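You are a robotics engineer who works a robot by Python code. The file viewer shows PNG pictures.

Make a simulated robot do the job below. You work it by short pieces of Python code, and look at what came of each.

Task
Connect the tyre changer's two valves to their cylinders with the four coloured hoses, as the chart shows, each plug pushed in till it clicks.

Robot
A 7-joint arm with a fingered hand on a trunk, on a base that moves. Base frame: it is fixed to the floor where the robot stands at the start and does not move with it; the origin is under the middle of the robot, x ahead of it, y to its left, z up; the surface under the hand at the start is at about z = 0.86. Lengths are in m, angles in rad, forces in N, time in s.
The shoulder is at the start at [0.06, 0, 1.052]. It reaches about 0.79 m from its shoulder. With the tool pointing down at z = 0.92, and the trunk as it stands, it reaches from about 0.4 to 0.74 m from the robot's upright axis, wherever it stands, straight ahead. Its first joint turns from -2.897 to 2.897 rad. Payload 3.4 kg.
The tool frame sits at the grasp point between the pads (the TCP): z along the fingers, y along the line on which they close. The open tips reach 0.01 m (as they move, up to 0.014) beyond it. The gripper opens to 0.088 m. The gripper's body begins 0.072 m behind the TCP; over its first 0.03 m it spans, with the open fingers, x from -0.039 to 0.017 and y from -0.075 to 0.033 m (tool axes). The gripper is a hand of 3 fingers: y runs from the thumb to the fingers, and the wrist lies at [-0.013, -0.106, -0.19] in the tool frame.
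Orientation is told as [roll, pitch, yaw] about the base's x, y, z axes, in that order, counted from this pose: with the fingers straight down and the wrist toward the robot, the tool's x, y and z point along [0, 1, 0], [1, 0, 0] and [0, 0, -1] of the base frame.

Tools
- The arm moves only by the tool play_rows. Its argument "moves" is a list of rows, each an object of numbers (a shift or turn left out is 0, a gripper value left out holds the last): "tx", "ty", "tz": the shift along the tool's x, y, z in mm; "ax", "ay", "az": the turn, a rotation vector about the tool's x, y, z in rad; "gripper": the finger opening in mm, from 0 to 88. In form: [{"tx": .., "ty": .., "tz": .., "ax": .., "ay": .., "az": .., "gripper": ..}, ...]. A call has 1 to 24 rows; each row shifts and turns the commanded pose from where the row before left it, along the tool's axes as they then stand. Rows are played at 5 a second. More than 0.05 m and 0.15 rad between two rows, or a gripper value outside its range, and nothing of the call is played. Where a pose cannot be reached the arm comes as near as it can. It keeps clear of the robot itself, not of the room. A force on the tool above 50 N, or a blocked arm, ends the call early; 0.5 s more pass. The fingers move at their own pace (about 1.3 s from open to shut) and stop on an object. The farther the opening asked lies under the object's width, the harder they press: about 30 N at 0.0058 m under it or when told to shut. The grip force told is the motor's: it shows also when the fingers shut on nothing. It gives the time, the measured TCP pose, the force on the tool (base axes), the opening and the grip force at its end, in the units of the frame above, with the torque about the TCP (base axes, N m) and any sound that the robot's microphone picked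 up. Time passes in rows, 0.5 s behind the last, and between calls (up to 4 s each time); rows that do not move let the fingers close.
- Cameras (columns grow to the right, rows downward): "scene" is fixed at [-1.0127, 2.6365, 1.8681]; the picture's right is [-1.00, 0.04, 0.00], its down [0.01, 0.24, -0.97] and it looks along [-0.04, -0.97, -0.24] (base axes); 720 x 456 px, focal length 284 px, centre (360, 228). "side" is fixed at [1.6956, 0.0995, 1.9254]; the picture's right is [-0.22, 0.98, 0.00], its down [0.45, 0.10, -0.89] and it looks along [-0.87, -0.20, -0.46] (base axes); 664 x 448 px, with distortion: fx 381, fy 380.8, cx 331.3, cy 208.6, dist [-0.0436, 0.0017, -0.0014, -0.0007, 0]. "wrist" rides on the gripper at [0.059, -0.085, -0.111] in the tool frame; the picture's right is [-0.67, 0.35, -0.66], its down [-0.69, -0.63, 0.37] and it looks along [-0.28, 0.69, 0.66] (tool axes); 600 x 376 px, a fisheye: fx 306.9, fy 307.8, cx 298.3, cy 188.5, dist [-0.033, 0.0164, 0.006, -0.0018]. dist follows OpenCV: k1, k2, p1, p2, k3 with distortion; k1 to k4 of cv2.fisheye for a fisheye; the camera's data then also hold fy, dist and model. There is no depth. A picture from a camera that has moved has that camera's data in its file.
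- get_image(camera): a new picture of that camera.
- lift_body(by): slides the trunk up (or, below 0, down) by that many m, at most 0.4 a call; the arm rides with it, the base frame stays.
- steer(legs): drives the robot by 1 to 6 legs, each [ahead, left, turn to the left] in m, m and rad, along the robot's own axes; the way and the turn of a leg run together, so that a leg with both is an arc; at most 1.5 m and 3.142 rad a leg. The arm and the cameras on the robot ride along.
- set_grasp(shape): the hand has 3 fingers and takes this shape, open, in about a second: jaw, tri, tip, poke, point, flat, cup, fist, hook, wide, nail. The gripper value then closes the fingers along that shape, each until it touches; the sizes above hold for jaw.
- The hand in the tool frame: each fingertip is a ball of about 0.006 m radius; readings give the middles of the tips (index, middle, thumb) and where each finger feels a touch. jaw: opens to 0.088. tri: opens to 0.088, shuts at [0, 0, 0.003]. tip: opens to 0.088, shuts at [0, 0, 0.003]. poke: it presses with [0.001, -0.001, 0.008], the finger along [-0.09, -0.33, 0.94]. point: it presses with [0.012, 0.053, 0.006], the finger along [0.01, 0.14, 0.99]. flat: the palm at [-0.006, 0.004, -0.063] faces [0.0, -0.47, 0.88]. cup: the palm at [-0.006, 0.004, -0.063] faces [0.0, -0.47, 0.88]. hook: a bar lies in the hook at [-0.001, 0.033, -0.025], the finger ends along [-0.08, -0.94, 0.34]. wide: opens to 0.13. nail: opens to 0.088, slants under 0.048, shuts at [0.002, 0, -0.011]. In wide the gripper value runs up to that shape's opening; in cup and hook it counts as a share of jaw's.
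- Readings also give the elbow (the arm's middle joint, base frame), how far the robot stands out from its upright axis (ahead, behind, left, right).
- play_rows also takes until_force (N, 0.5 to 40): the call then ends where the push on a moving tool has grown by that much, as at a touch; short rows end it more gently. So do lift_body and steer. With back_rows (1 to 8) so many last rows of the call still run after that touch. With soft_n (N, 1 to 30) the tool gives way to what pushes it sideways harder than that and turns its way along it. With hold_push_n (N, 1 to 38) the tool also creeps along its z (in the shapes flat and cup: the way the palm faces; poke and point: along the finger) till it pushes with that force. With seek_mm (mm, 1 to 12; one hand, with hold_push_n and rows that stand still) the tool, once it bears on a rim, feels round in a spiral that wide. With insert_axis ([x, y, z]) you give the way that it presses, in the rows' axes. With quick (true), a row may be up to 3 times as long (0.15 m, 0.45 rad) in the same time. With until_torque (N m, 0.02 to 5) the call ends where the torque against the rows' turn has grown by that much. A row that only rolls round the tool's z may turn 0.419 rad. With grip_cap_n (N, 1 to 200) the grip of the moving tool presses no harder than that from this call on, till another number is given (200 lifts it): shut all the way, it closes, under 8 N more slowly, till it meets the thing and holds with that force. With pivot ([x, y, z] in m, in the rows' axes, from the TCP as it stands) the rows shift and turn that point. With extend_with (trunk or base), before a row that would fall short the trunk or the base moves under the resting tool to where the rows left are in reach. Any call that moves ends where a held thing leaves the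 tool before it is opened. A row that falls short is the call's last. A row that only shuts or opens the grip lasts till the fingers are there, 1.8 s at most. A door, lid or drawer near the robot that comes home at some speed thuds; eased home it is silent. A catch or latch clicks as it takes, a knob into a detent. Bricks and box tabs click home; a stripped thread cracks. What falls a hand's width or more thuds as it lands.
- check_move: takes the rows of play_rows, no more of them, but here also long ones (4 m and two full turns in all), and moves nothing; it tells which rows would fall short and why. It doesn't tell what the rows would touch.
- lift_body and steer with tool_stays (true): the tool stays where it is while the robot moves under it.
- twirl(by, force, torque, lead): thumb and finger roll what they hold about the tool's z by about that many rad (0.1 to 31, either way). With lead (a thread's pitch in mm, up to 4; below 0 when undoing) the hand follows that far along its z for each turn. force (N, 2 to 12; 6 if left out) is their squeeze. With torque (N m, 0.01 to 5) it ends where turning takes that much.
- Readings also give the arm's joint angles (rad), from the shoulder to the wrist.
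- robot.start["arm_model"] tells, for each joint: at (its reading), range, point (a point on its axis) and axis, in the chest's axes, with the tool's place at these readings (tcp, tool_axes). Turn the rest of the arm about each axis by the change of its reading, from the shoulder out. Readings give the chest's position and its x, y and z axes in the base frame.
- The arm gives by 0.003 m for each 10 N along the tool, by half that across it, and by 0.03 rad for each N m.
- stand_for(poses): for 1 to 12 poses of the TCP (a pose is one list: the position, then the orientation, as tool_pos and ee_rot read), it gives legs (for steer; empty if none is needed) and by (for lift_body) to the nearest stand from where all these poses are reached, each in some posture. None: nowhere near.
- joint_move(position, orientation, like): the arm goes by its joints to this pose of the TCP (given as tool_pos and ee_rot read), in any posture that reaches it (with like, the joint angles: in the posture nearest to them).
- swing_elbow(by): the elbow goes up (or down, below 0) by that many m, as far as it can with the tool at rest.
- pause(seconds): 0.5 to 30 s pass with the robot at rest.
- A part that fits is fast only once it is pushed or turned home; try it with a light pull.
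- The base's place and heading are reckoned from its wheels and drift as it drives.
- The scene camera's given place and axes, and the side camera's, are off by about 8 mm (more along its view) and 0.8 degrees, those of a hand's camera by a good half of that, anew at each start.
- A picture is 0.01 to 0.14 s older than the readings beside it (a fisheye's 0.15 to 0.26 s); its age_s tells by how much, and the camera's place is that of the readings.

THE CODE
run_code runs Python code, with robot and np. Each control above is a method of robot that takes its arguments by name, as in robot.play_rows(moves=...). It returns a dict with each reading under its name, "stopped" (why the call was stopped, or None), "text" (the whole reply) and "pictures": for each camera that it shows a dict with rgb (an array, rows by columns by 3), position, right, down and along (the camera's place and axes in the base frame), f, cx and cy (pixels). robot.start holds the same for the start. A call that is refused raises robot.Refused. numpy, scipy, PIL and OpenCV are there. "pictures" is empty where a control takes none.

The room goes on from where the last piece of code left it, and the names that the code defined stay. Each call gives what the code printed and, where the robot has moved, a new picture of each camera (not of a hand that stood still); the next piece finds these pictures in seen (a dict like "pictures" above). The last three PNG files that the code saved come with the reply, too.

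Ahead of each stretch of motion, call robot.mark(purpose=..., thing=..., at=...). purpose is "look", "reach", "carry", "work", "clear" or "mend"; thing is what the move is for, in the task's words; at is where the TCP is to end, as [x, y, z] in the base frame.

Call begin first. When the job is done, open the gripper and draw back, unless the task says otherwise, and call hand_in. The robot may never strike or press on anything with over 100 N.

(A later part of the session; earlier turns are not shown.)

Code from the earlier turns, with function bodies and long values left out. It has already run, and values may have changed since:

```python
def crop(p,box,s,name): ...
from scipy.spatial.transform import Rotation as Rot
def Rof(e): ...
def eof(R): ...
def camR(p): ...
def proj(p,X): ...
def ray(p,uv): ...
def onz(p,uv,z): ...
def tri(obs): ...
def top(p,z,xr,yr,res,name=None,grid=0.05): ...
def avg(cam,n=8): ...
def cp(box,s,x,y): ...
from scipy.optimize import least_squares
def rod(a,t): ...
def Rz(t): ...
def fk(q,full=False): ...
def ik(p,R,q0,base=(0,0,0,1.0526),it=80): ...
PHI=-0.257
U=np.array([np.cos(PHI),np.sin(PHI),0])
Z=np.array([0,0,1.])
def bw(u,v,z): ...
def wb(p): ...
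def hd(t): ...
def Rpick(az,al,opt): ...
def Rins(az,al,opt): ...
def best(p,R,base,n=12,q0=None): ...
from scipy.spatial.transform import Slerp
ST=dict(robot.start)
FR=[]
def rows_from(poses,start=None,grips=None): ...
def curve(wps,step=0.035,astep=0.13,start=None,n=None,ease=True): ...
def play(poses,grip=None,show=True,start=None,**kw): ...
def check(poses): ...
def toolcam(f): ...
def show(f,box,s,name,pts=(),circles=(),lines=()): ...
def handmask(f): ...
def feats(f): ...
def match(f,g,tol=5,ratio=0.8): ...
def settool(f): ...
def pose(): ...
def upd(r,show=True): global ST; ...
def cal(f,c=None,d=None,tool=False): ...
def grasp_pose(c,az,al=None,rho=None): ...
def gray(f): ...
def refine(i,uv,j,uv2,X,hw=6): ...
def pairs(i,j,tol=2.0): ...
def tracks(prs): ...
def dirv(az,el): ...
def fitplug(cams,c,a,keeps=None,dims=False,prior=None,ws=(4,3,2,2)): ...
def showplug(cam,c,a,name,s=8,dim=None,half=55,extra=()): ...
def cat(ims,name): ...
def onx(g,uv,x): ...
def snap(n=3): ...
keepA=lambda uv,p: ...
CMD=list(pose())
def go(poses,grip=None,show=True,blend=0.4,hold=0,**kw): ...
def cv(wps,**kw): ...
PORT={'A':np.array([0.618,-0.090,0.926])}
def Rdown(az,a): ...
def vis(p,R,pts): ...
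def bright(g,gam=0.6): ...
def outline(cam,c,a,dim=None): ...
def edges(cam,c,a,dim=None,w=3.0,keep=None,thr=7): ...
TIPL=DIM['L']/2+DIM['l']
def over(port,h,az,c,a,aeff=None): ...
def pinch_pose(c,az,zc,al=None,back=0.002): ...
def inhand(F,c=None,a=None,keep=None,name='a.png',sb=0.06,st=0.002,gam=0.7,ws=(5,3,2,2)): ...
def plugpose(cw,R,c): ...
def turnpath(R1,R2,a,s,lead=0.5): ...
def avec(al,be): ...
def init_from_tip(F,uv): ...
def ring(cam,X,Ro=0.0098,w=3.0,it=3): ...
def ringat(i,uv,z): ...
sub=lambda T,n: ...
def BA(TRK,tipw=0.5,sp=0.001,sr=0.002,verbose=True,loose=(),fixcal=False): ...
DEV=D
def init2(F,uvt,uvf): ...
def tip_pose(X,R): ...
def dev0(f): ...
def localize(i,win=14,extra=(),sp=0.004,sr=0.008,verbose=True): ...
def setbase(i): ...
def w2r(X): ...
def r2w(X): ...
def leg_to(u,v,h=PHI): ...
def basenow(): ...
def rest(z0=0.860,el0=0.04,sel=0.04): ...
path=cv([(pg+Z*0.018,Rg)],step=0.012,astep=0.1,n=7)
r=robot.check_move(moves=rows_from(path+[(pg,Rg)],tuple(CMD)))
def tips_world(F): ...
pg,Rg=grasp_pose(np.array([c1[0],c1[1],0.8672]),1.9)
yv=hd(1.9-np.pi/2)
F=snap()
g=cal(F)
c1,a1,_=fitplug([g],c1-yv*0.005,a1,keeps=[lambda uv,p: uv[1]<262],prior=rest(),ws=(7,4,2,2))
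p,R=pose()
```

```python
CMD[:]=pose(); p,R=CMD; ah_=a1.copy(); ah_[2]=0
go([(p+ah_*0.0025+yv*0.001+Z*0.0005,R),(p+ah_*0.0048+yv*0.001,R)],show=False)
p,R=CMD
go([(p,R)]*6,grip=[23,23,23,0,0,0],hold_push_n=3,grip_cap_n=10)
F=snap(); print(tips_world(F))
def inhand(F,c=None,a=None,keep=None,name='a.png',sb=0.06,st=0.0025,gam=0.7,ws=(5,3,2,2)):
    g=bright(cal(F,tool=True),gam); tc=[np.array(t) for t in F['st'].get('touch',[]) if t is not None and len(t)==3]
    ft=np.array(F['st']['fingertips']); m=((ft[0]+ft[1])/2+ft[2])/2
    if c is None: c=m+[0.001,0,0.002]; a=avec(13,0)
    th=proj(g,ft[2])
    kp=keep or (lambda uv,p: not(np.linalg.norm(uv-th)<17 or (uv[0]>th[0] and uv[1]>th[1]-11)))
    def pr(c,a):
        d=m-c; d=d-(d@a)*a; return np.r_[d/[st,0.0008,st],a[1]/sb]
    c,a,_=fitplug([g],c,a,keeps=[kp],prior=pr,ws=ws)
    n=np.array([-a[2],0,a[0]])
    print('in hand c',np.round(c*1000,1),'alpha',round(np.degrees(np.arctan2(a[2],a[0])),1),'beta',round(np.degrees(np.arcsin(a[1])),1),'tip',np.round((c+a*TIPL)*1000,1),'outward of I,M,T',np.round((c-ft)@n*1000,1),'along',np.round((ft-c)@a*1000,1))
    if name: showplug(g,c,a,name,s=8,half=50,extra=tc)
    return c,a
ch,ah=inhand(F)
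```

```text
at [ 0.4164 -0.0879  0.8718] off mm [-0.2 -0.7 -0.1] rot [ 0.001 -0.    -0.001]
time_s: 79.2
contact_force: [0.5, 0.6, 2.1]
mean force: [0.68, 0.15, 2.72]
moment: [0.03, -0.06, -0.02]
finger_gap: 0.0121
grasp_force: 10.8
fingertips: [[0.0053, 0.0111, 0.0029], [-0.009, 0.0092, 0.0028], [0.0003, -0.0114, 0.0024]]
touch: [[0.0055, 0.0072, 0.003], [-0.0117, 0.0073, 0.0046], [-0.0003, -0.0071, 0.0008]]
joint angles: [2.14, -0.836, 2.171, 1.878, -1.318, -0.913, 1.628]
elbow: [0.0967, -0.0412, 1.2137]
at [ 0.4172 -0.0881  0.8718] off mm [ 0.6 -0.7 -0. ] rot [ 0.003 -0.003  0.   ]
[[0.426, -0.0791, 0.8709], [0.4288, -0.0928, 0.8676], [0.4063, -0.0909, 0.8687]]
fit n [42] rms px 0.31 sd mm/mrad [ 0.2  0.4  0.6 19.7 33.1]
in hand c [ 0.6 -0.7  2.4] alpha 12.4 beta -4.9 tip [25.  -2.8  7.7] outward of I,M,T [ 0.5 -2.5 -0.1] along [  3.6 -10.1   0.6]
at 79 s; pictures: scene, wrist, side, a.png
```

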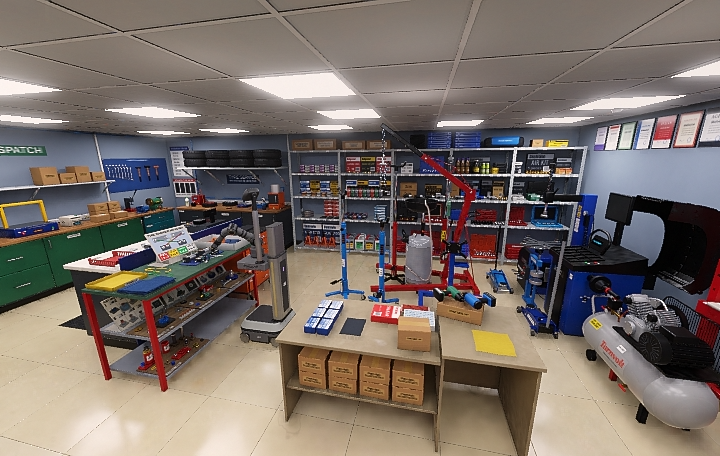

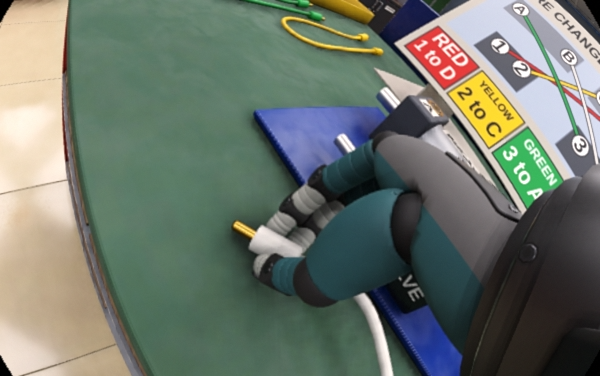

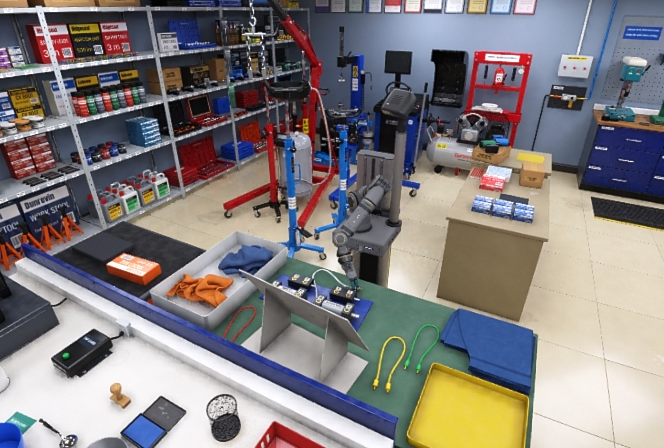

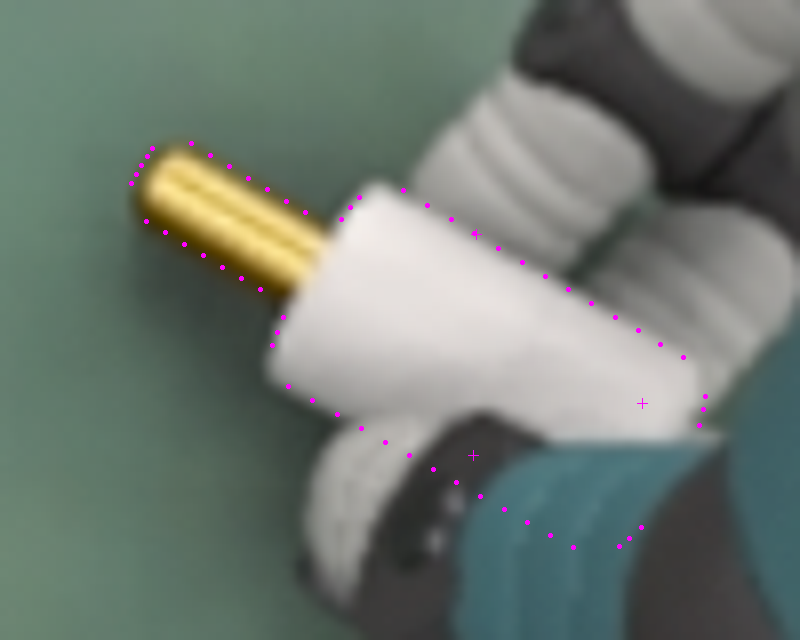

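```python
robot.mark(purpose='carry',thing='white hose plug to port 4',at=(PORT['4']+[0,0,0.015]).tolist())
az4=PHI-np.radians(48); R2=Rdown(az4,avec(13,-3)); p,R1=CMD; c0=p+R1@ch
way=[(c0+Z*0.025-U*0.003,0.02),(bw(0.43,0.0,0.93),0.2),(bw(0.44,-0.06,0.955),0.55),(bw(0.465,-0.15,0.968),1.0)]
wps=[plugpose(q,turnpath(R1,R2,ah,s,1),ch) for q,s in way]
path=cv(wps,step=0.025,astep=0.135); print(len(path),vis(*wps[-1],PORT))
for w in wps: print('cam',np.round(wb(w[0]+w[1]@[0.063,-0.095,-0.121]),3),'knuckle',np.round(wb(w[0]+w[1]@[-0.0,0.048,-0.025]),3))
w4=tip_pose(PORT['4']+Z*0.012,R2); w5=tip_pose(PORT['4']-Z*0.014,R2)
r=robot.check_move(moves=rows_from(path+curve([w4,w5],start=path[-1],n=6),tuple(CMD))); print(r['text'])
if 'every row is in reach' in r['text']:
    go(path,hold=1)
    F=snap(); ch,ah=inhand(F,ch,ah); crop(bright(F,.8),(0,0,600,376),2,'b.png'); crop(avg('side',2),(250,225,390,325),8,'c.png')
```

```text
14 {'A': (359, 0, True), 'B': (293, 86, True), 'C': (239, 164, True), 'D': (185, 252, True), '1': (344, -33, False), '2': (304, 13, True), '3': (179, 194, True), '4': (149, 251, True)}
cam [ 0.315 -0.005  1.021] knuckle [0.464 0.042 0.925]
cam [ 0.304 -0.     1.04 ] knuckle [0.467 0.028 0.961]
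cam [ 0.286 -0.024  1.009] knuckle [ 0.467 -0.019  0.981]
cam [ 0.307 -0.11   0.93 ] knuckle [ 0.484 -0.098  0.977]
every row is in reach
fingertips at the last pose, as now bent (base frame): [[0.458, -0.343, 0.911], [0.458, -0.346, 0.925], [0.439, -0.353, 0.916]]
time_s: 83.0
contact_force: [-0.3, 0.3, -0.1]
moment: [0.01, -0.01, 0.01]
finger_gap: 0.0119
grasp_force: 7.0
fingertips: [[0.0053, 0.0111, 0.0029], [-0.0098, 0.0097, 0.0028], [0.0003, -0.0114, 0.0024]]
touch: [[0.0048, 0.0059, 0.0027], [-0.0087, 0.0051, 0.0011], [-0.0003, -0.0069, 0.0016]]
joint angles: [1.571, -1.452, 1.723, 2.272, 0.038, -0.501, 0.054]
elbow: [0.0281, 0.0834, 1.0775]
at [ 0.4095 -0.2595  0.9681] off mm [-1.6  1.6 -1.1] rot [-0.004  0.005 -0.003]
fit n [43] rms px 0.37 sd mm/mrad [ 0.2  0.3  0.5 16.4 27.8]
in hand c [-0.1  2.   5.2] alpha 17.9 beta -3.8 tip [23.7  0.4 12.9] outward of I,M,T [ 3.8 -0.7  2.8] along [  3.8 -10.5   0.4]
at 86 s; pictures: scene, wrist, side, a.png, b.png, c.png
```

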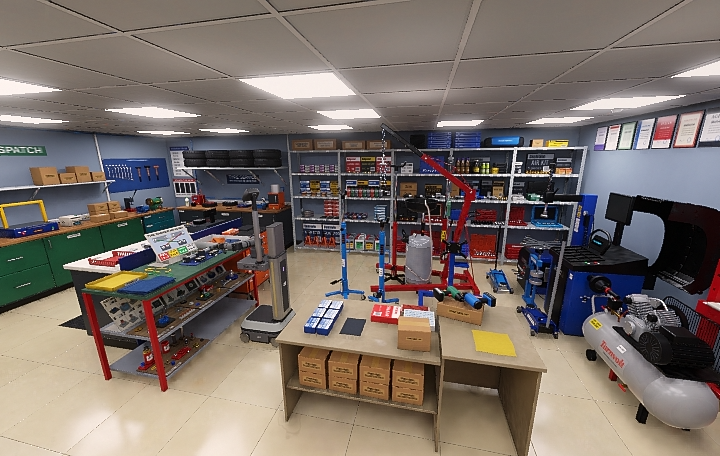

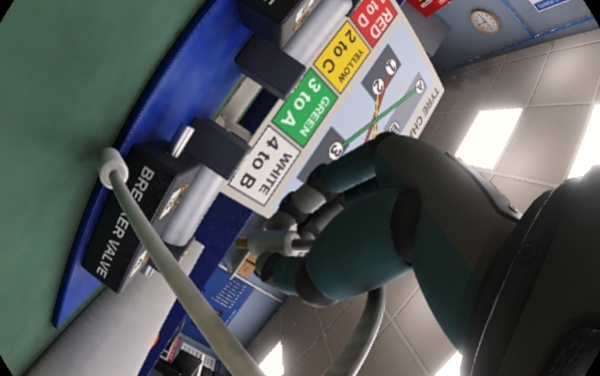

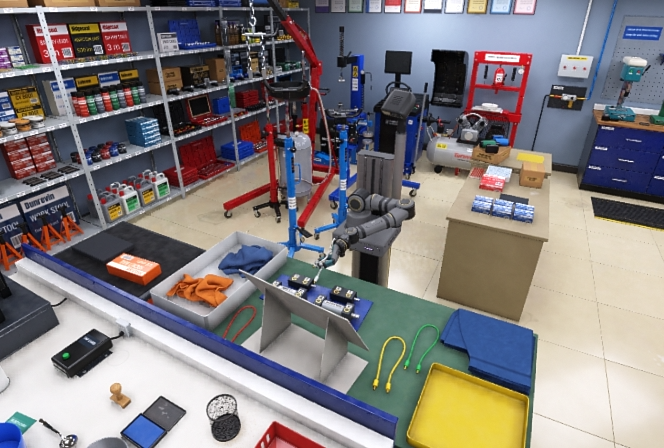

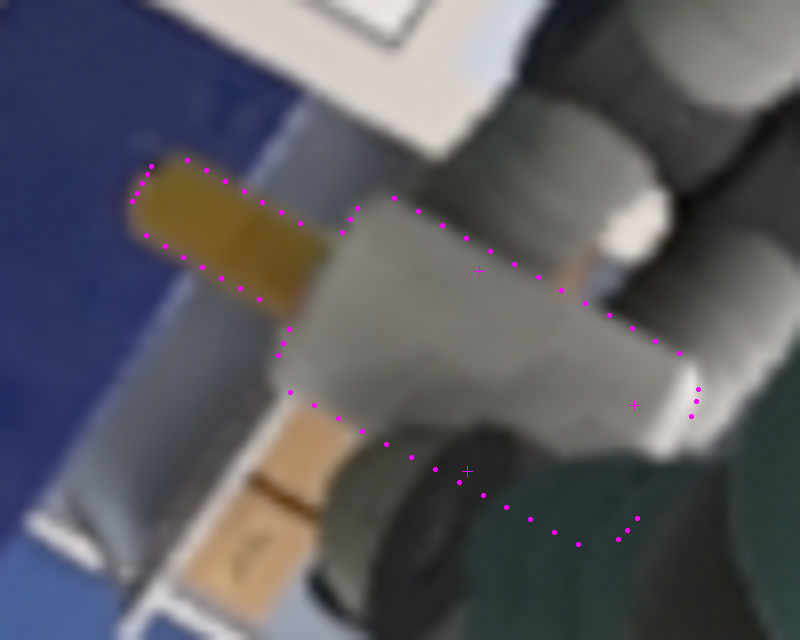

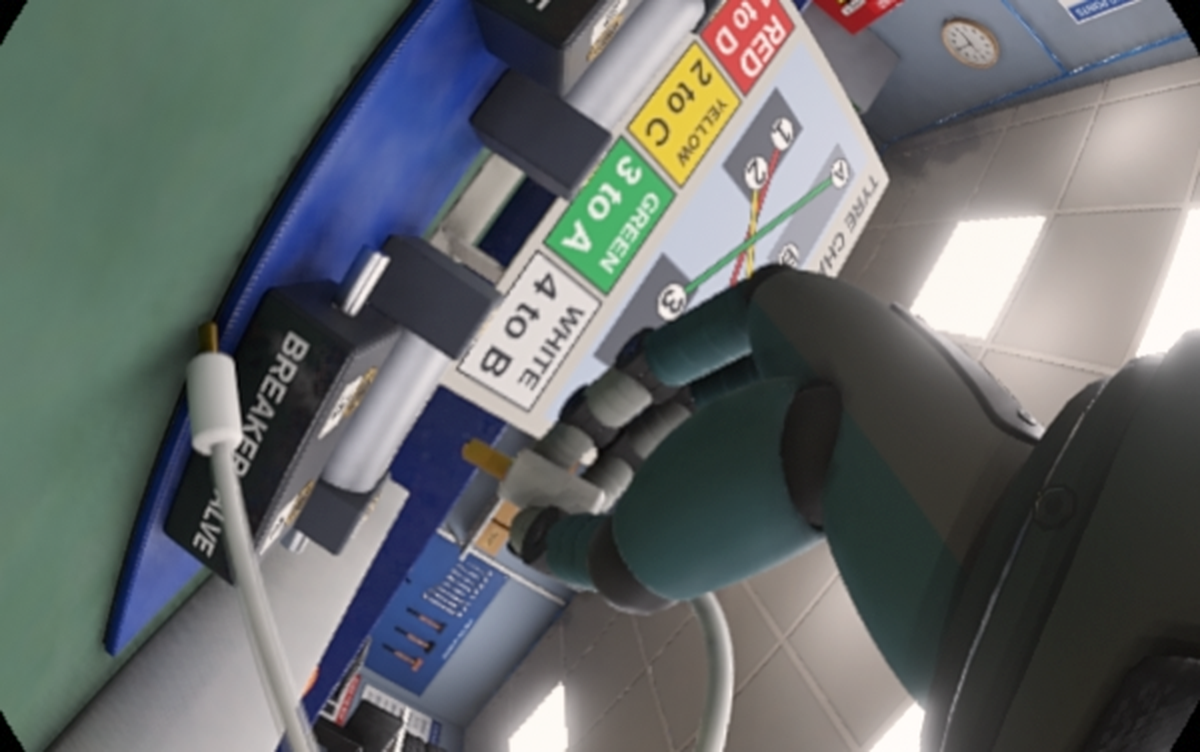

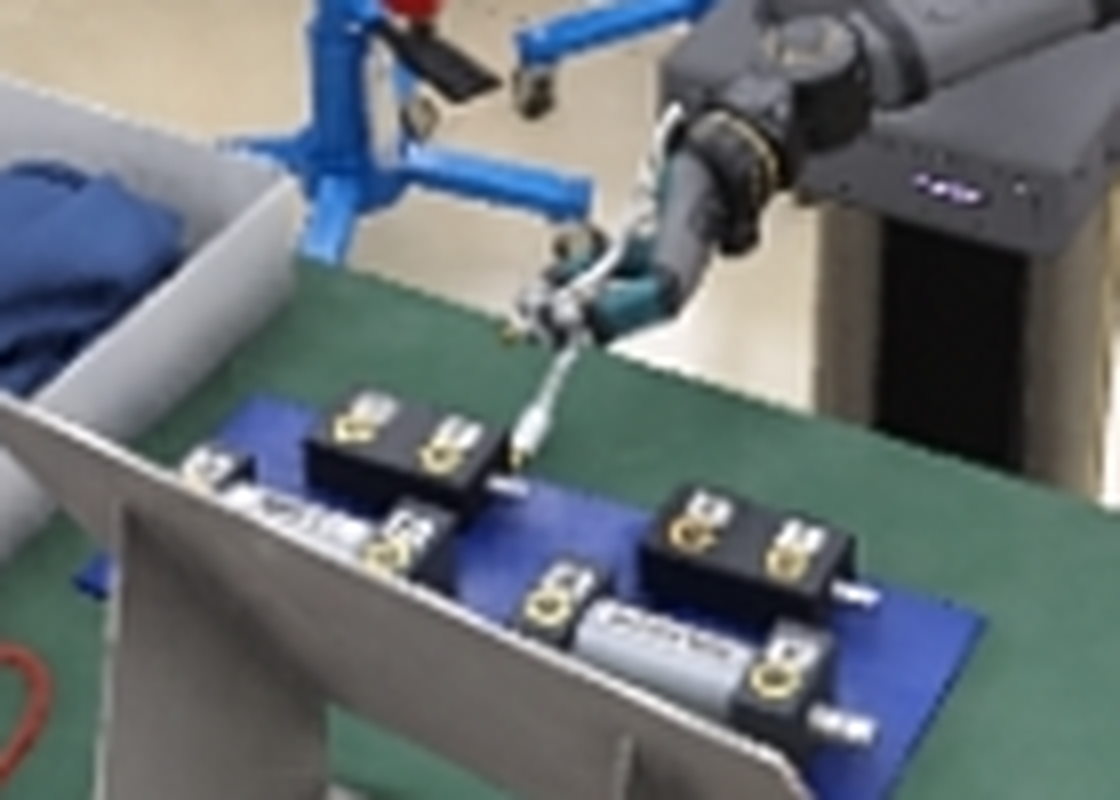

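```python
iL=len(FR)-1; localize(iL); show(bright(cal(F,d=DEV[iL]),.7),(120,160,220,290),8,'b.png',pts=list(PORT.values()))
def fixdepth(F,c,a,yc):
    """slide the fit along the line of sight till its centre has that y"""
    o=cal(F,tool=True)['position']; s=(yc-o[1])/(c[1]-o[1]); return o+(c-o)*s
ch=fixdepth(F,ch,ah,-0.0004); print(ch); ah=avec(16,-4.3); print((ch+ah*TIPL)*1000); showplug(bright(cal(F,tool=True),.7),ch,ah,'a.png')
def portr(k,i):
    """the port as the arm's readings place it, by frame i's localisation"""
    d=DEV[i]; f=FR[i]; return f['tp']+Rot.from_rotvec(d[3:]).as_matrix().T@(PORT[k]-f['tp']-d[:3])
R2=Rdown(az4,ah); P4=portr('4',iL); w=tip_pose(P4+Z*0.009,R2)
path=cv([(w[0]+Z*0.012+bw(-0.015,0.02,0),R2),w],step=0.025,astep=0.06); print(len(path))
r=robot.check_move(moves=rows_from(path+[tip_pose(P4-Z*0.014,R2)],tuple(CMD))); print(r['text'])
if 'every row is in reach' in r['text']:
    go(path,hold=1)
    F=snap(); iL=len(FR)-1; localize(iL); show(bright(cal(F,d=DEV[iL]),.6),(170,150,330,310),7,'c.png',pts=list(PORT.values())+[F['tp']+DEV[iL][:3]+F['tR']@(ch+ah*TIPL)])
```

```text
localized 582 inl 569 med px 0.2 dev [-0.6  0.   1.7 -1.1  3.8  4.5] sd [0.3 0.4 0.3 0.6 1.  1.2] extra []
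[ 0.00158251 -0.0004      0.00169066]
[25.56126495 -2.27563013  8.56645565]
6
every row is in reach
fingertips at the last pose, as now bent (base frame): [[0.459, -0.344, 0.911], [0.457, -0.349, 0.925], [0.439, -0.354, 0.915]]
time_s: 87.8
contact_force: [0.0, -0.3, 0.4]
moment: [-0.01, -0.03, 0.02]
finger_gap: 0.0108
grasp_force: 4.6
fingertips: [[0.0053, 0.0111, 0.0029], [-0.0095, 0.0081, 0.0027], [0.0003, -0.0114, 0.0024]]
touch: [[0.0052, 0.0078, 0.0028], -, [0.0008, -0.0058, 0.0013]]
joint angles: [2.053, -1.246, 1.918, 2.056, 0.113, -0.71, -0.257]
elbow: [0.1228, 0.0015, 1.1274]
at [ 0.4487 -0.3491  0.9387] off mm [-0.5 -0.8 -1.2] rot [-0.002  0.004 -0.001]
localized 358 inl 351 med px 0.2 dev [-0.4  0.6  1.1 -0.1  2.   5.6] sd [0.4 0.3 0.2 0.6 1.  1.2] extra []
at 89 s; pictures: scene, wrist, side, b.png, a.png, c.png
```

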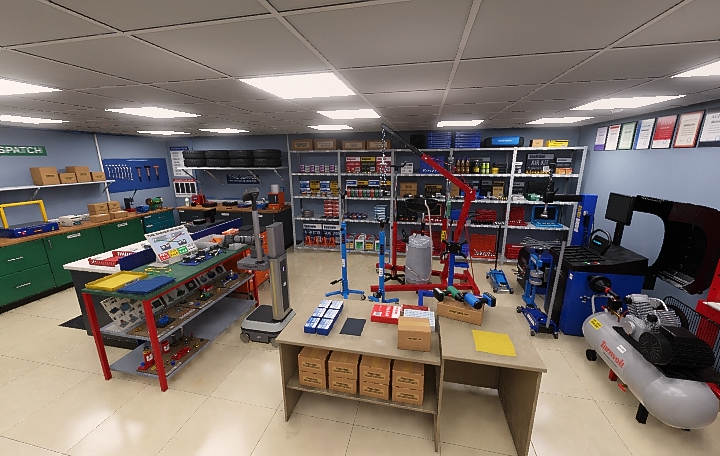

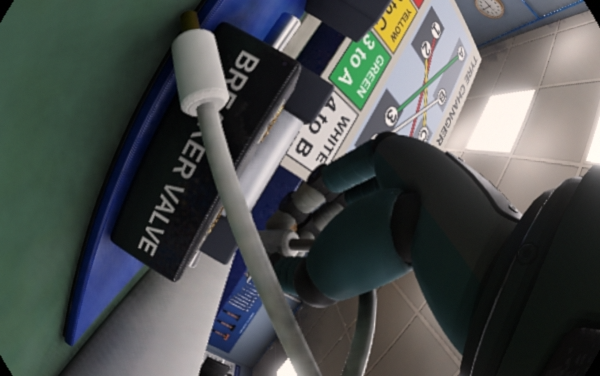

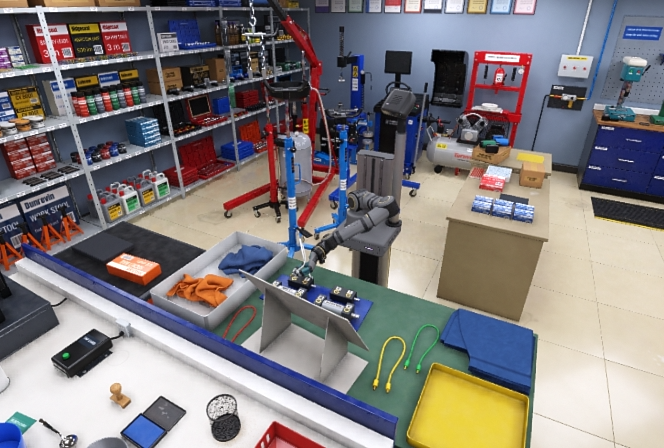

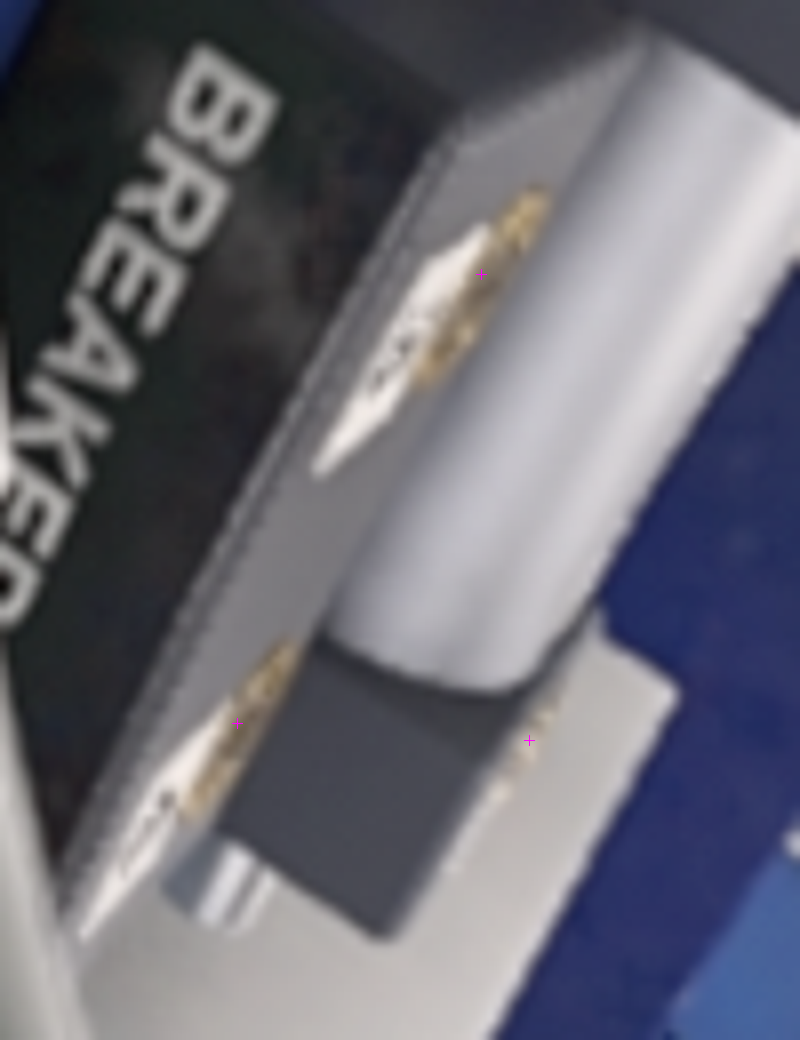

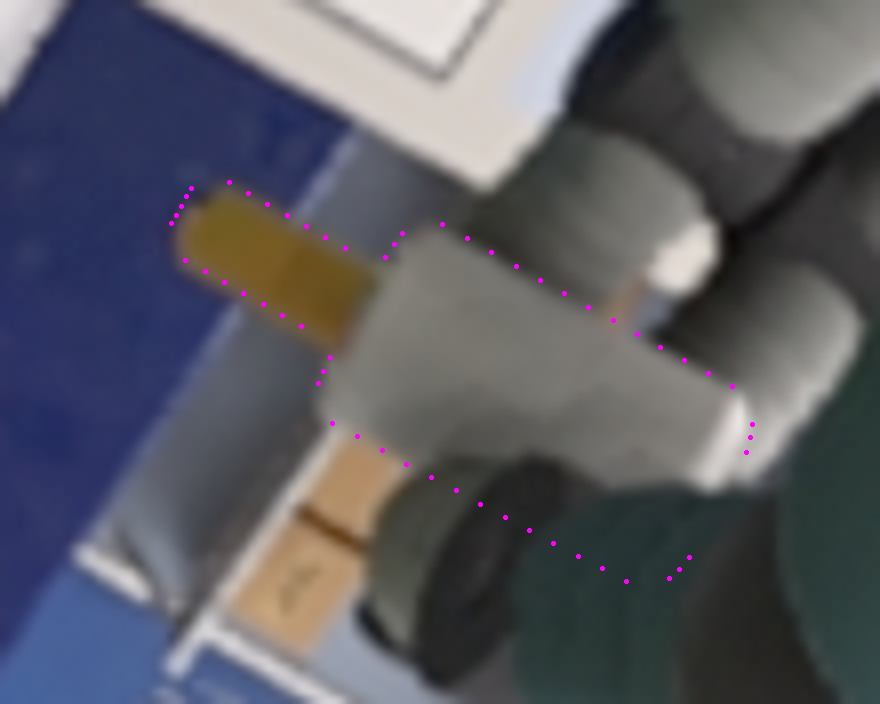

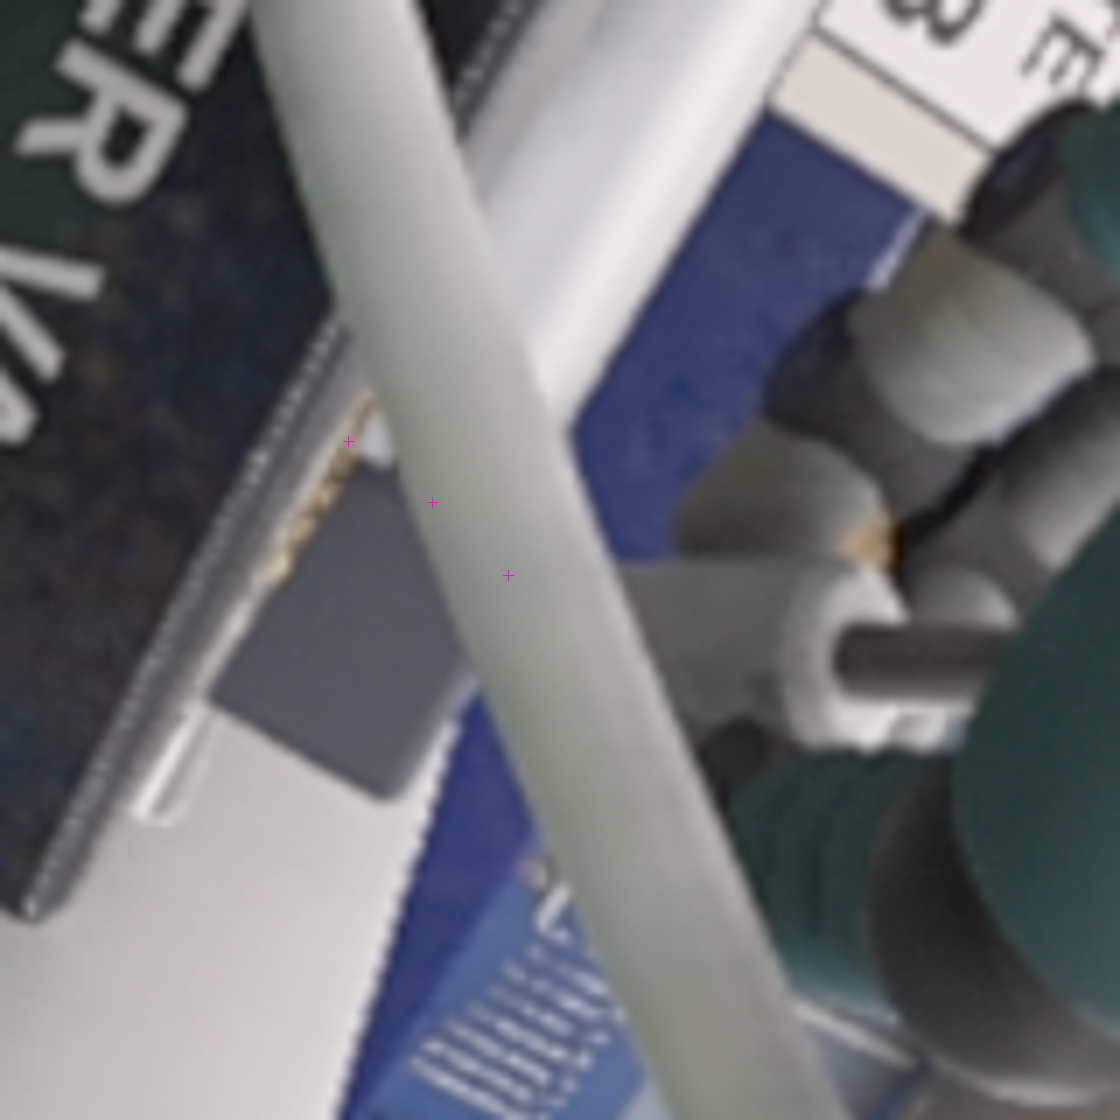

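```python
F=snap(); g=bright(cal(F,tool=True),.6)
kp=lambda uv,p: p in (0,4) and ((uv[1]<238 and uv[0]>258) or (uv[0]>280 and uv[0]<300))
best_=None
for al in (45,55,65):
    c_,a_=inhand(F,np.array([0.002,-0.0005,0.002]),avec(al,0),keep=kp,name=None,gam=.6,sb=0.05)
ch,ah=c_,a_
showplug(g,ch,ah,'a.png',s=9,half=55); crop(avg('side',2),(260,210,380,310),9,'b.png'); crop(avg('scene',2),(165,210,255,280),12,'c.png')
```

```text
fit n [0] rms px 0.0 sd mm/mrad [7.045774e+05 3.200000e+00 7.123491e+05 2.850310e+04 9.976565e+05]
in hand c [42.9 -0.9 46.9] alpha 45.3 beta 0.0 tip [60.5 -0.9 64.7] outward of I,M,T [ 4.2 -6.2  1. ] along [-57.8 -68.3 -61.6]
fit n [14] rms px 0.49 sd mm/mrad [ 0.5  0.8  0.9 42.  60.9]
in hand c [ 4.2 -0.4  2.5] alpha 56.3 beta -0.4 tip [18.1 -0.5 23.3] outward of I,M,T [  0.7 -11.5  -3.2] along [ 0.8 -7.5 -2.2]
fit n [12] rms px 0.41 sd mm/mrad [ 0.5  0.8  0.9 60.6 44.1]
in hand c [ 4.5 -0.3  2.1] alpha 54.0 beta -0.7 tip [19.2 -0.6 22.4] outward of I,M,T [  0.2 -11.7  -3.6] along [ 0.9 -7.9 -2.1]
at 99 s; pictures: a.png, b.png, c.png
```

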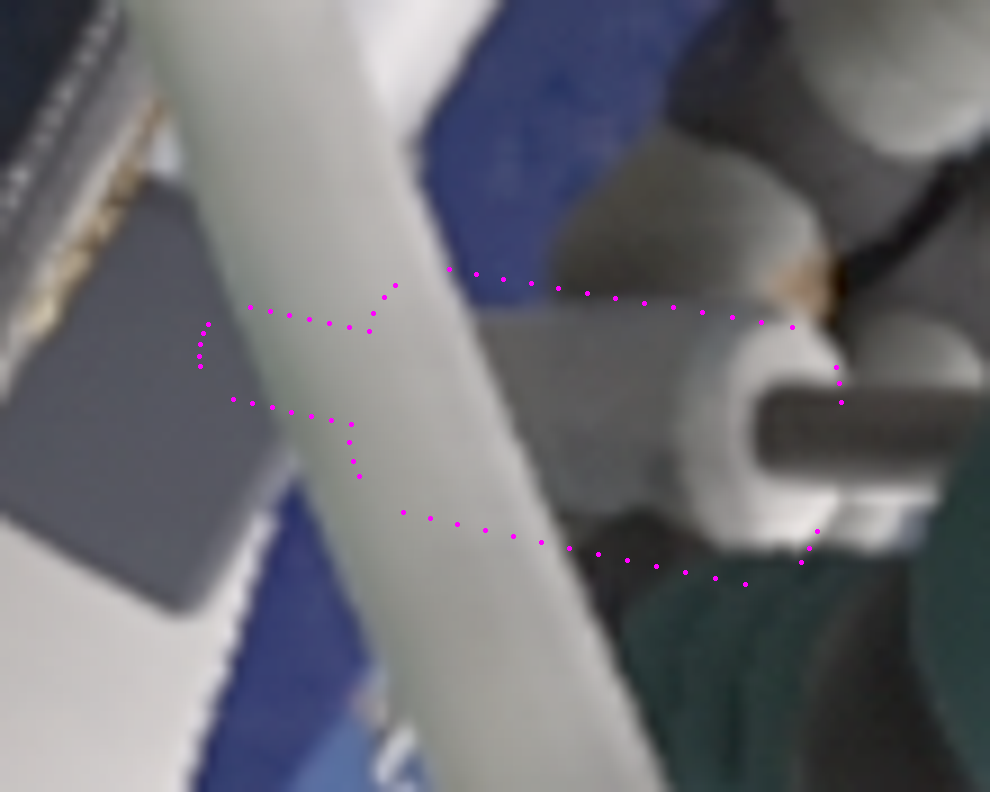

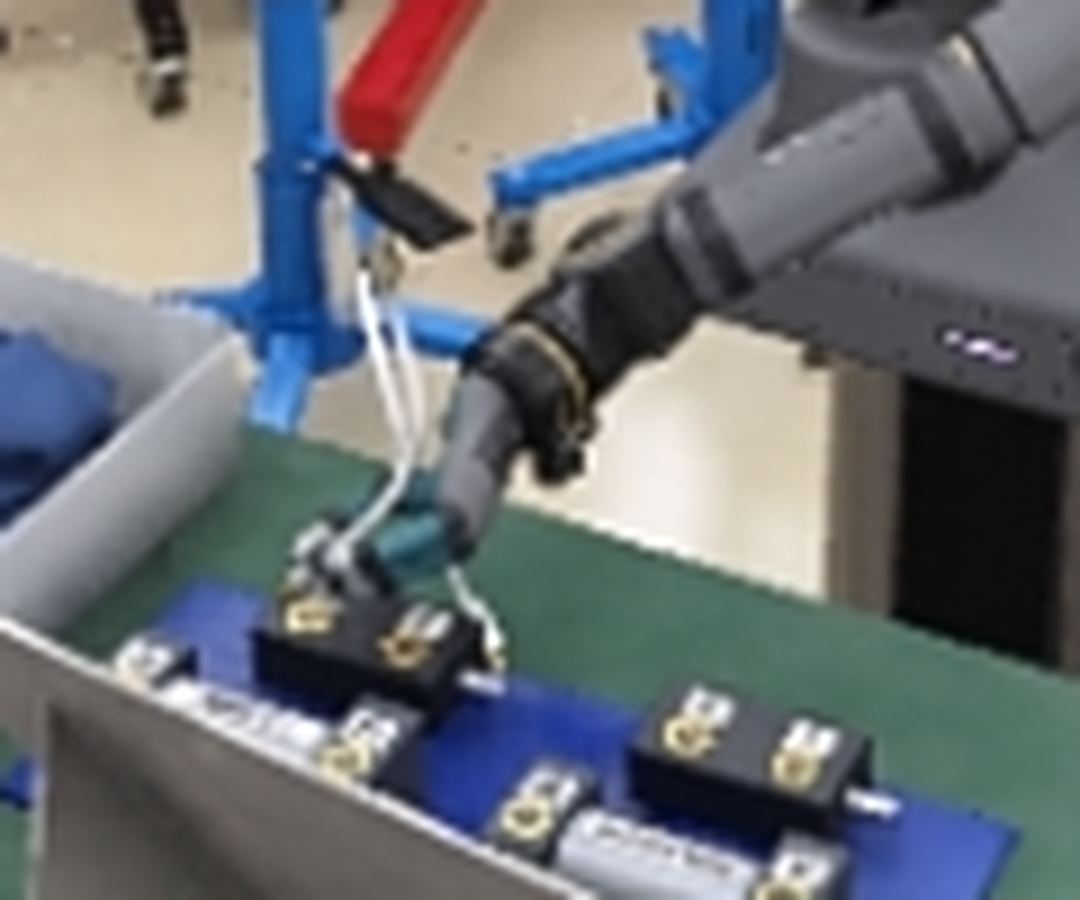

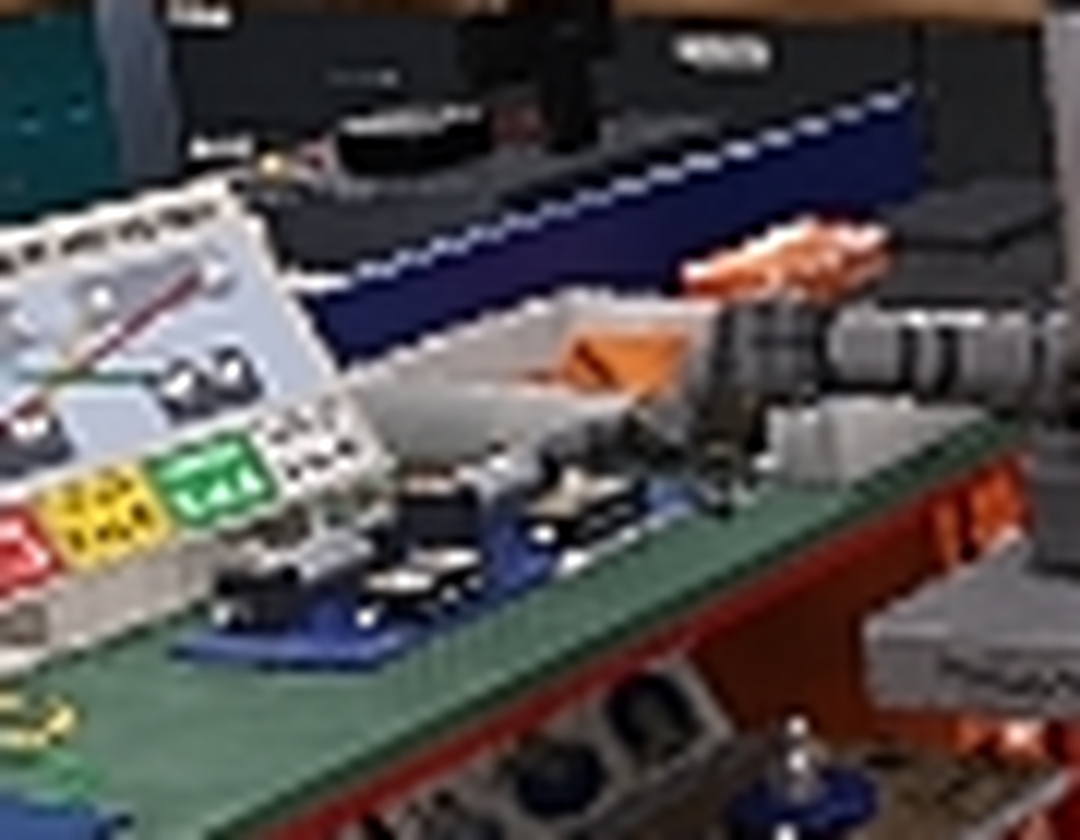

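```python
m=proj(g,ch+ah*0.006); box=(int(m[0]-55),int(m[1]-44))
ft=np.array(ST['fingertips']); mm=(ft[0]+ft[2])/2
rear=cp(box,9,768,430); e1=cp(box,9,500,310); e2=cp(box,9,720,297)
def res(x):
    c=x[:3]; a=avec(*x[3:]); d=mm-c; X_,N_,pt=outline(g,c,a); uv=proj(g,X_[pt==0]); top_=uv[:13] if uv[:13,1].mean()<uv[13:,1].mean() else uv[13:]
    t=top_[-1]-top_[0]; n=np.array([-t[1],t[0]])/np.linalg.norm(t); v=c-a*.012-g['position']; v/=np.linalg.norm(v)
    return np.r_[proj(g,c-a*0.012)-rear,(e1-top_[0])@n*2,(e2-top_[0])@n*2,d/[0.003,0.0008,0.003],x[4]/4,(a@v-0.6)/0.06]
s=least_squares(res,np.r_[mm,70,0],x_scale=[1e-3]*3+[3,3]); ch,ah=s.x[:3],avec(*s.x[3:]); print(np.round(ch*1000,1),s.x[3:],np.round(s.fun,1)); showplug(g,ch,ah,'a.png',s=9,half=55)
P4=portr('4',iL); R2=Rdown(az4,avec(62,0)); w=tip_pose(P4+Z*0.02+bw(-0.004,0.004,0),R2)
p,R1=CMD; c0=p+R1@ch; c1_=w[0]+R2@ch; sl=Slerp([0,1],Rot.from_matrix([R1,R2]))
path=cv([plugpose((c0+c1_)/2+Z*0.004,sl(0.5).as_matrix(),ch),w],astep=0.11); print(len(path),wb(c0),wb(c1_))
r=robot.check_move(moves=rows_from(path+[tip_pose(P4-Z*0.014,R2)],tuple(CMD))); print(r['text'])
if 'every row is in reach' in r['text']:
    go(path,hold=1)
    F=snap(); show(bright(cal(F),.7),(170,150,370,330),6,'b.png',pts=[P4,F['tp']+F['tR']@(ch+ah*TIPL)]); crop(avg('side',2),(260,210,380,310),9,'c.png')
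```

```text
[ 4.  -0.2  3.1] [72.4843252  1.2427305] [ 0.  -0.3  0.   0.1 -0.4  0.  -0.1  0.3 -0.2]
9 [ 0.52426109 -0.22438063  0.93474567] [ 0.51632309 -0.21722092  0.9489919 ]
every row is in reach
fingertips at the last pose, as now bent (base frame): [[0.445, -0.342, 0.913], [0.451, -0.357, 0.921], [0.449, -0.348, 0.918]]
time_s: 101.4
contact_force: [0.0, -0.7, -0.9]
moment: [-0.02, 0.0, -0.01]
finger_gap: 0.0
grasp_force: 10.2
fingertips: [[0.0063, -0.0008, 0.0029], [-0.0101, -0.0019, 0.0032], [-0.0014, 0.0009, 0.0018]]
joint angles: [2.056, -1.241, 1.918, 2.054, 0.101, -0.707, -0.251]
elbow: [0.1228, 0.0027, 1.1293]
stopped in row 2: the held thing left the tool; the commanded pose is now the measured one
at [ 0.4484 -0.3494  0.9394] off mm [  3.2  -6.4 -14.1] rot [-0.685 -0.416 -0.048]
at 103 s; pictures: scene, wrist, side, a.png, b.png, c.png
```

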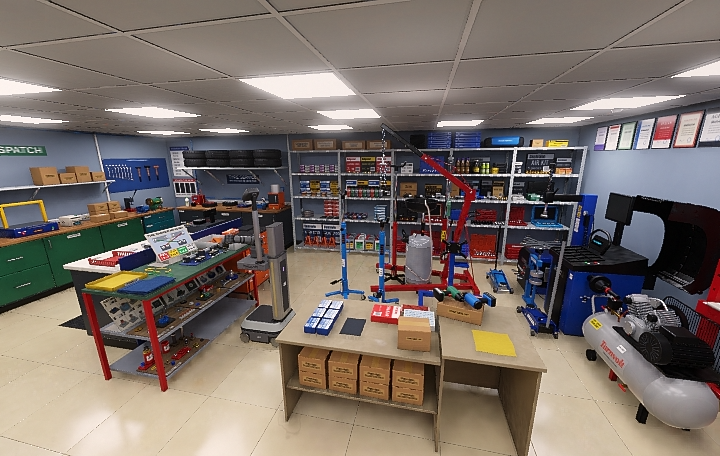

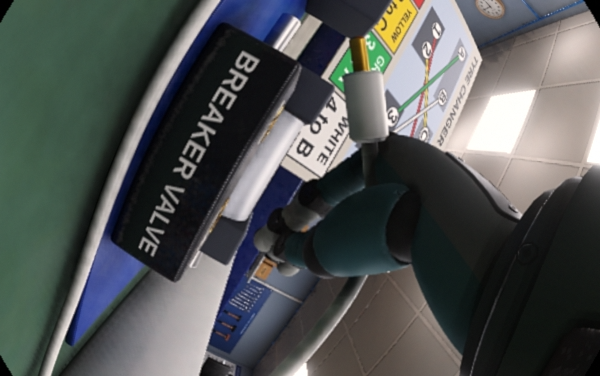

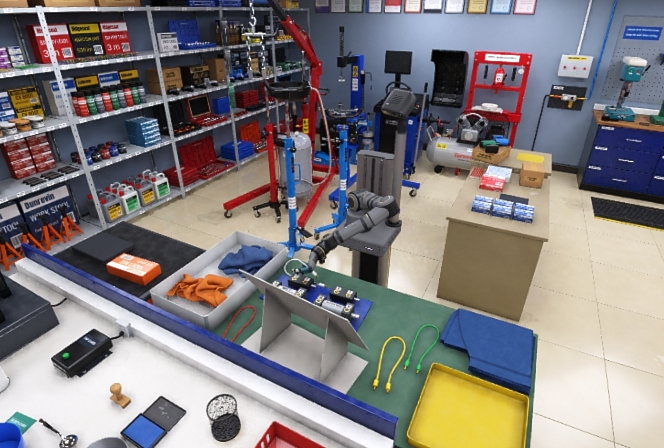

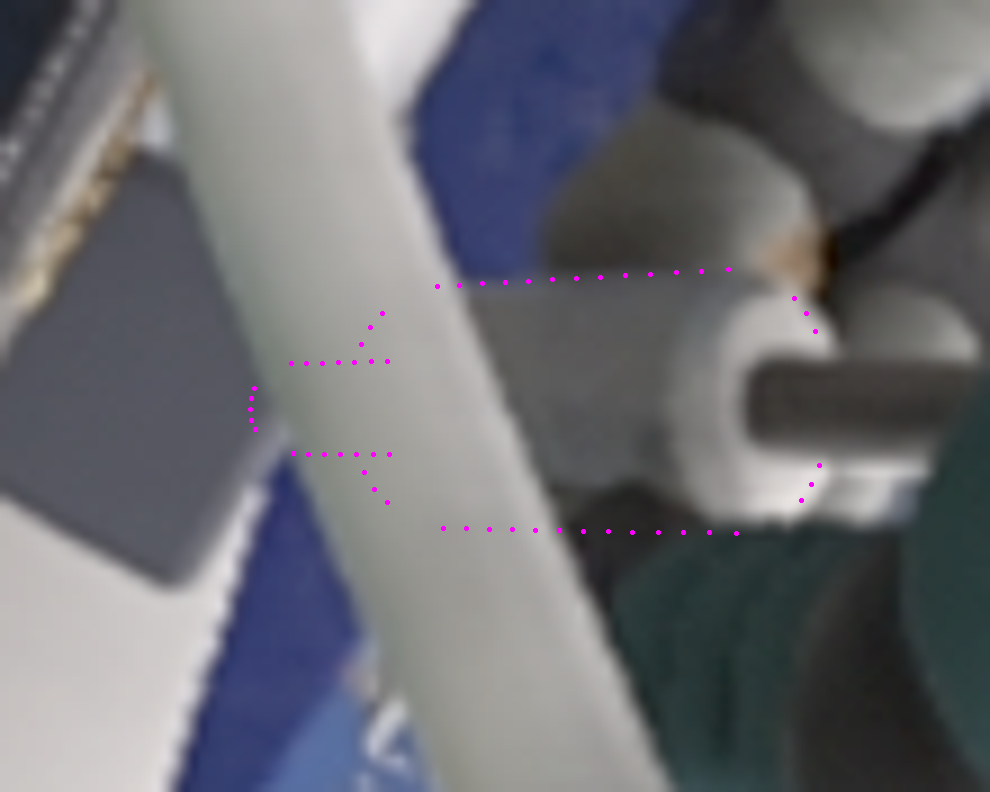

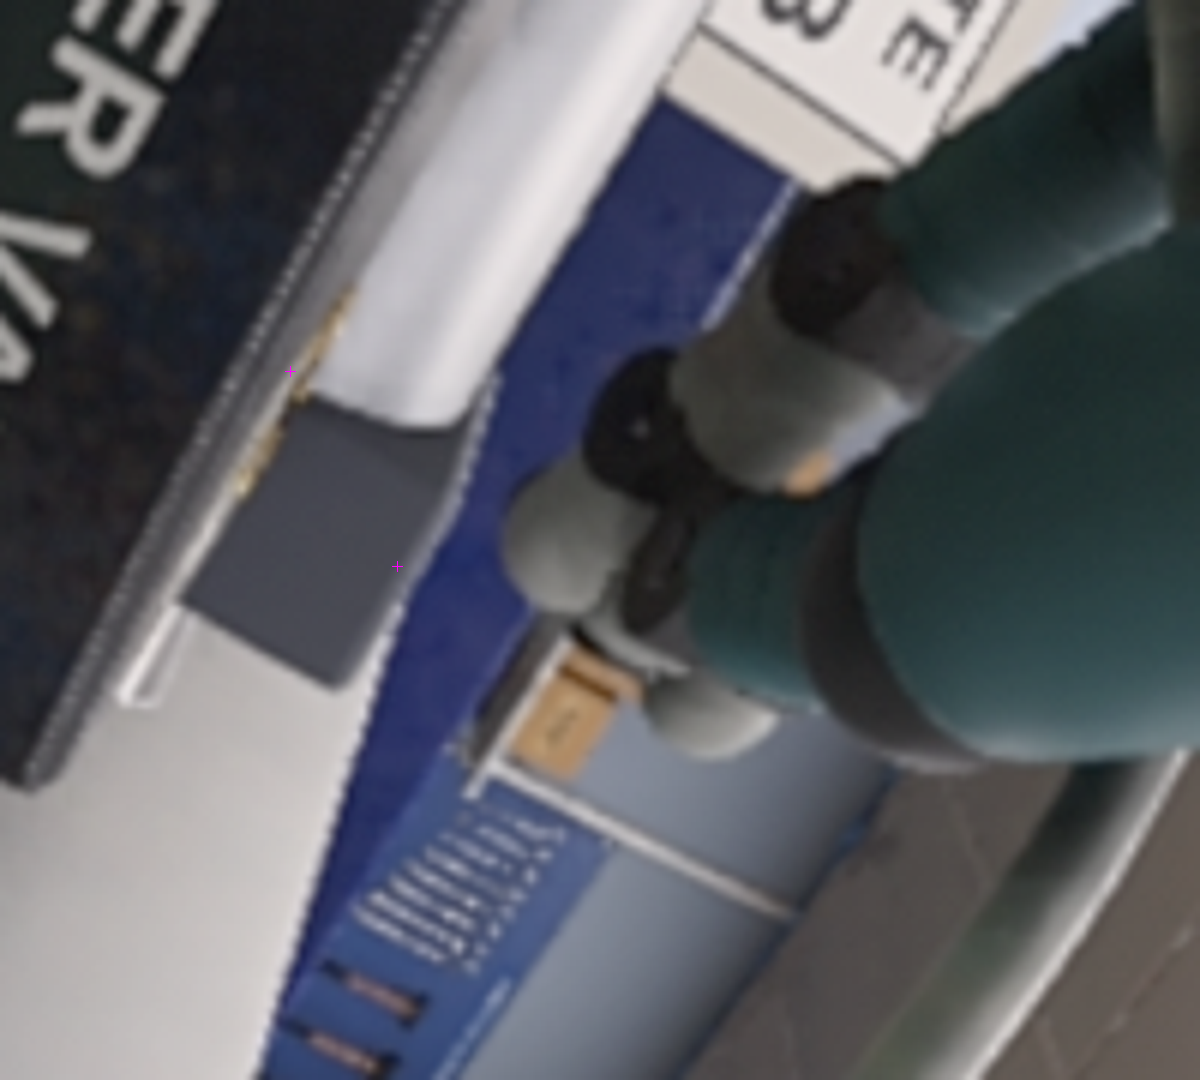

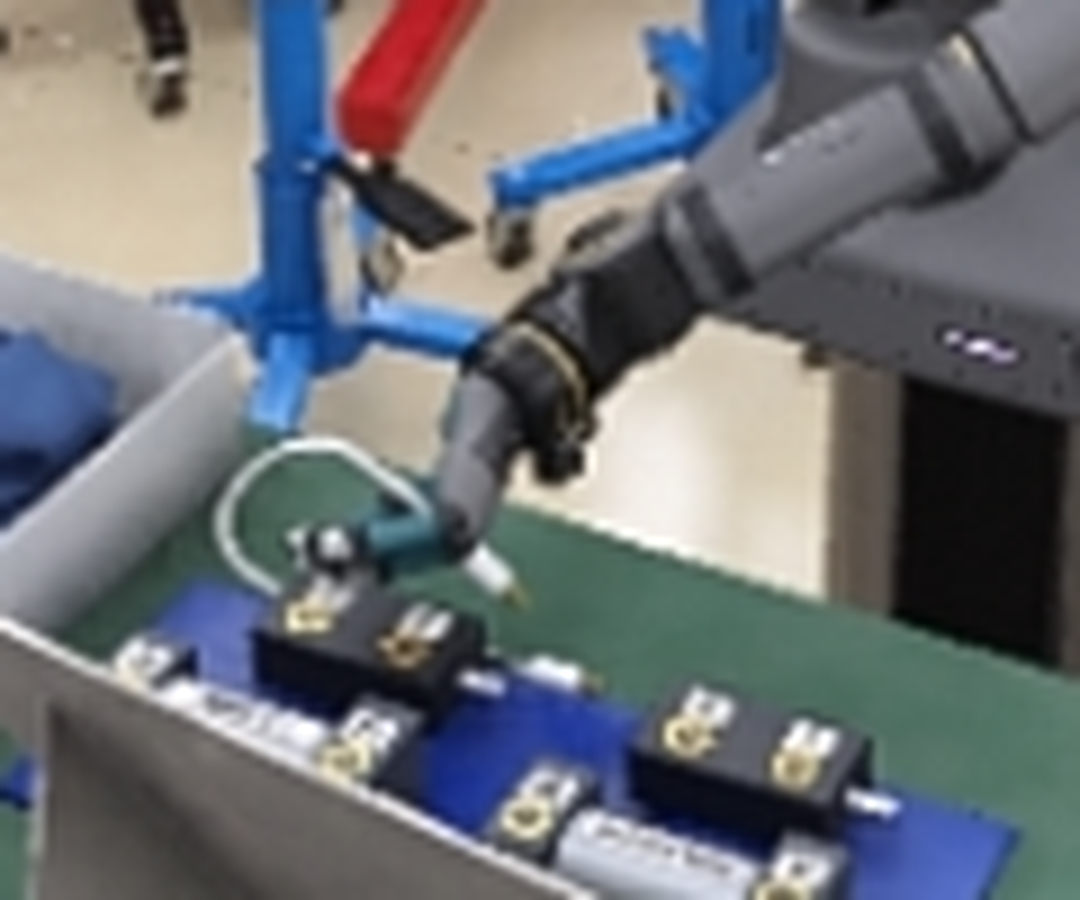

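```python
robot.mark(purpose='mend',thing='white hose: lay it down in front of the board',at=bw(0.405,-0.10,0.885).tolist())
CMD[:]=pose(); Rt=Rpick(PHI+np.radians(92),np.radians(5),2); p,R=CMD
sl=Slerp([0,1],Rot.from_matrix([R,Rt]))
wps=[(bw(0.47,-0.19,0.948),sl(0.12).as_matrix()),(bw(0.415,-0.15,0.93),sl(0.5).as_matrix()),(bw(0.405,-0.10,0.885),Rt)]
path=cv(wps,step=0.022,astep=0.12); print(len(path))
r=robot.check_move(moves=rows_from(path,tuple(CMD))); print(r['text'])
if 'every row is in reach' in r['text']:
    go(path,hold=1)
    F=snap(); crop(avg('side',2),(265,225,385,325),9,'b.png')
```

```text
15
would fall short: row 13 (row 13: joint 3 at its end (1 is at the shoulder); short by 0.005 m and 0.052 rad; another posture of the arm reaches the last pose; with extend_with the robot looks for a place from which the rows are in reach)
fingertips at the last pose, as now bent (base frame): [[0.368, -0.19, 0.882], [0.362, -0.207, 0.88], [0.367, -0.199, 0.882]]
at 103 s; pictures: scene, wrist, side
```

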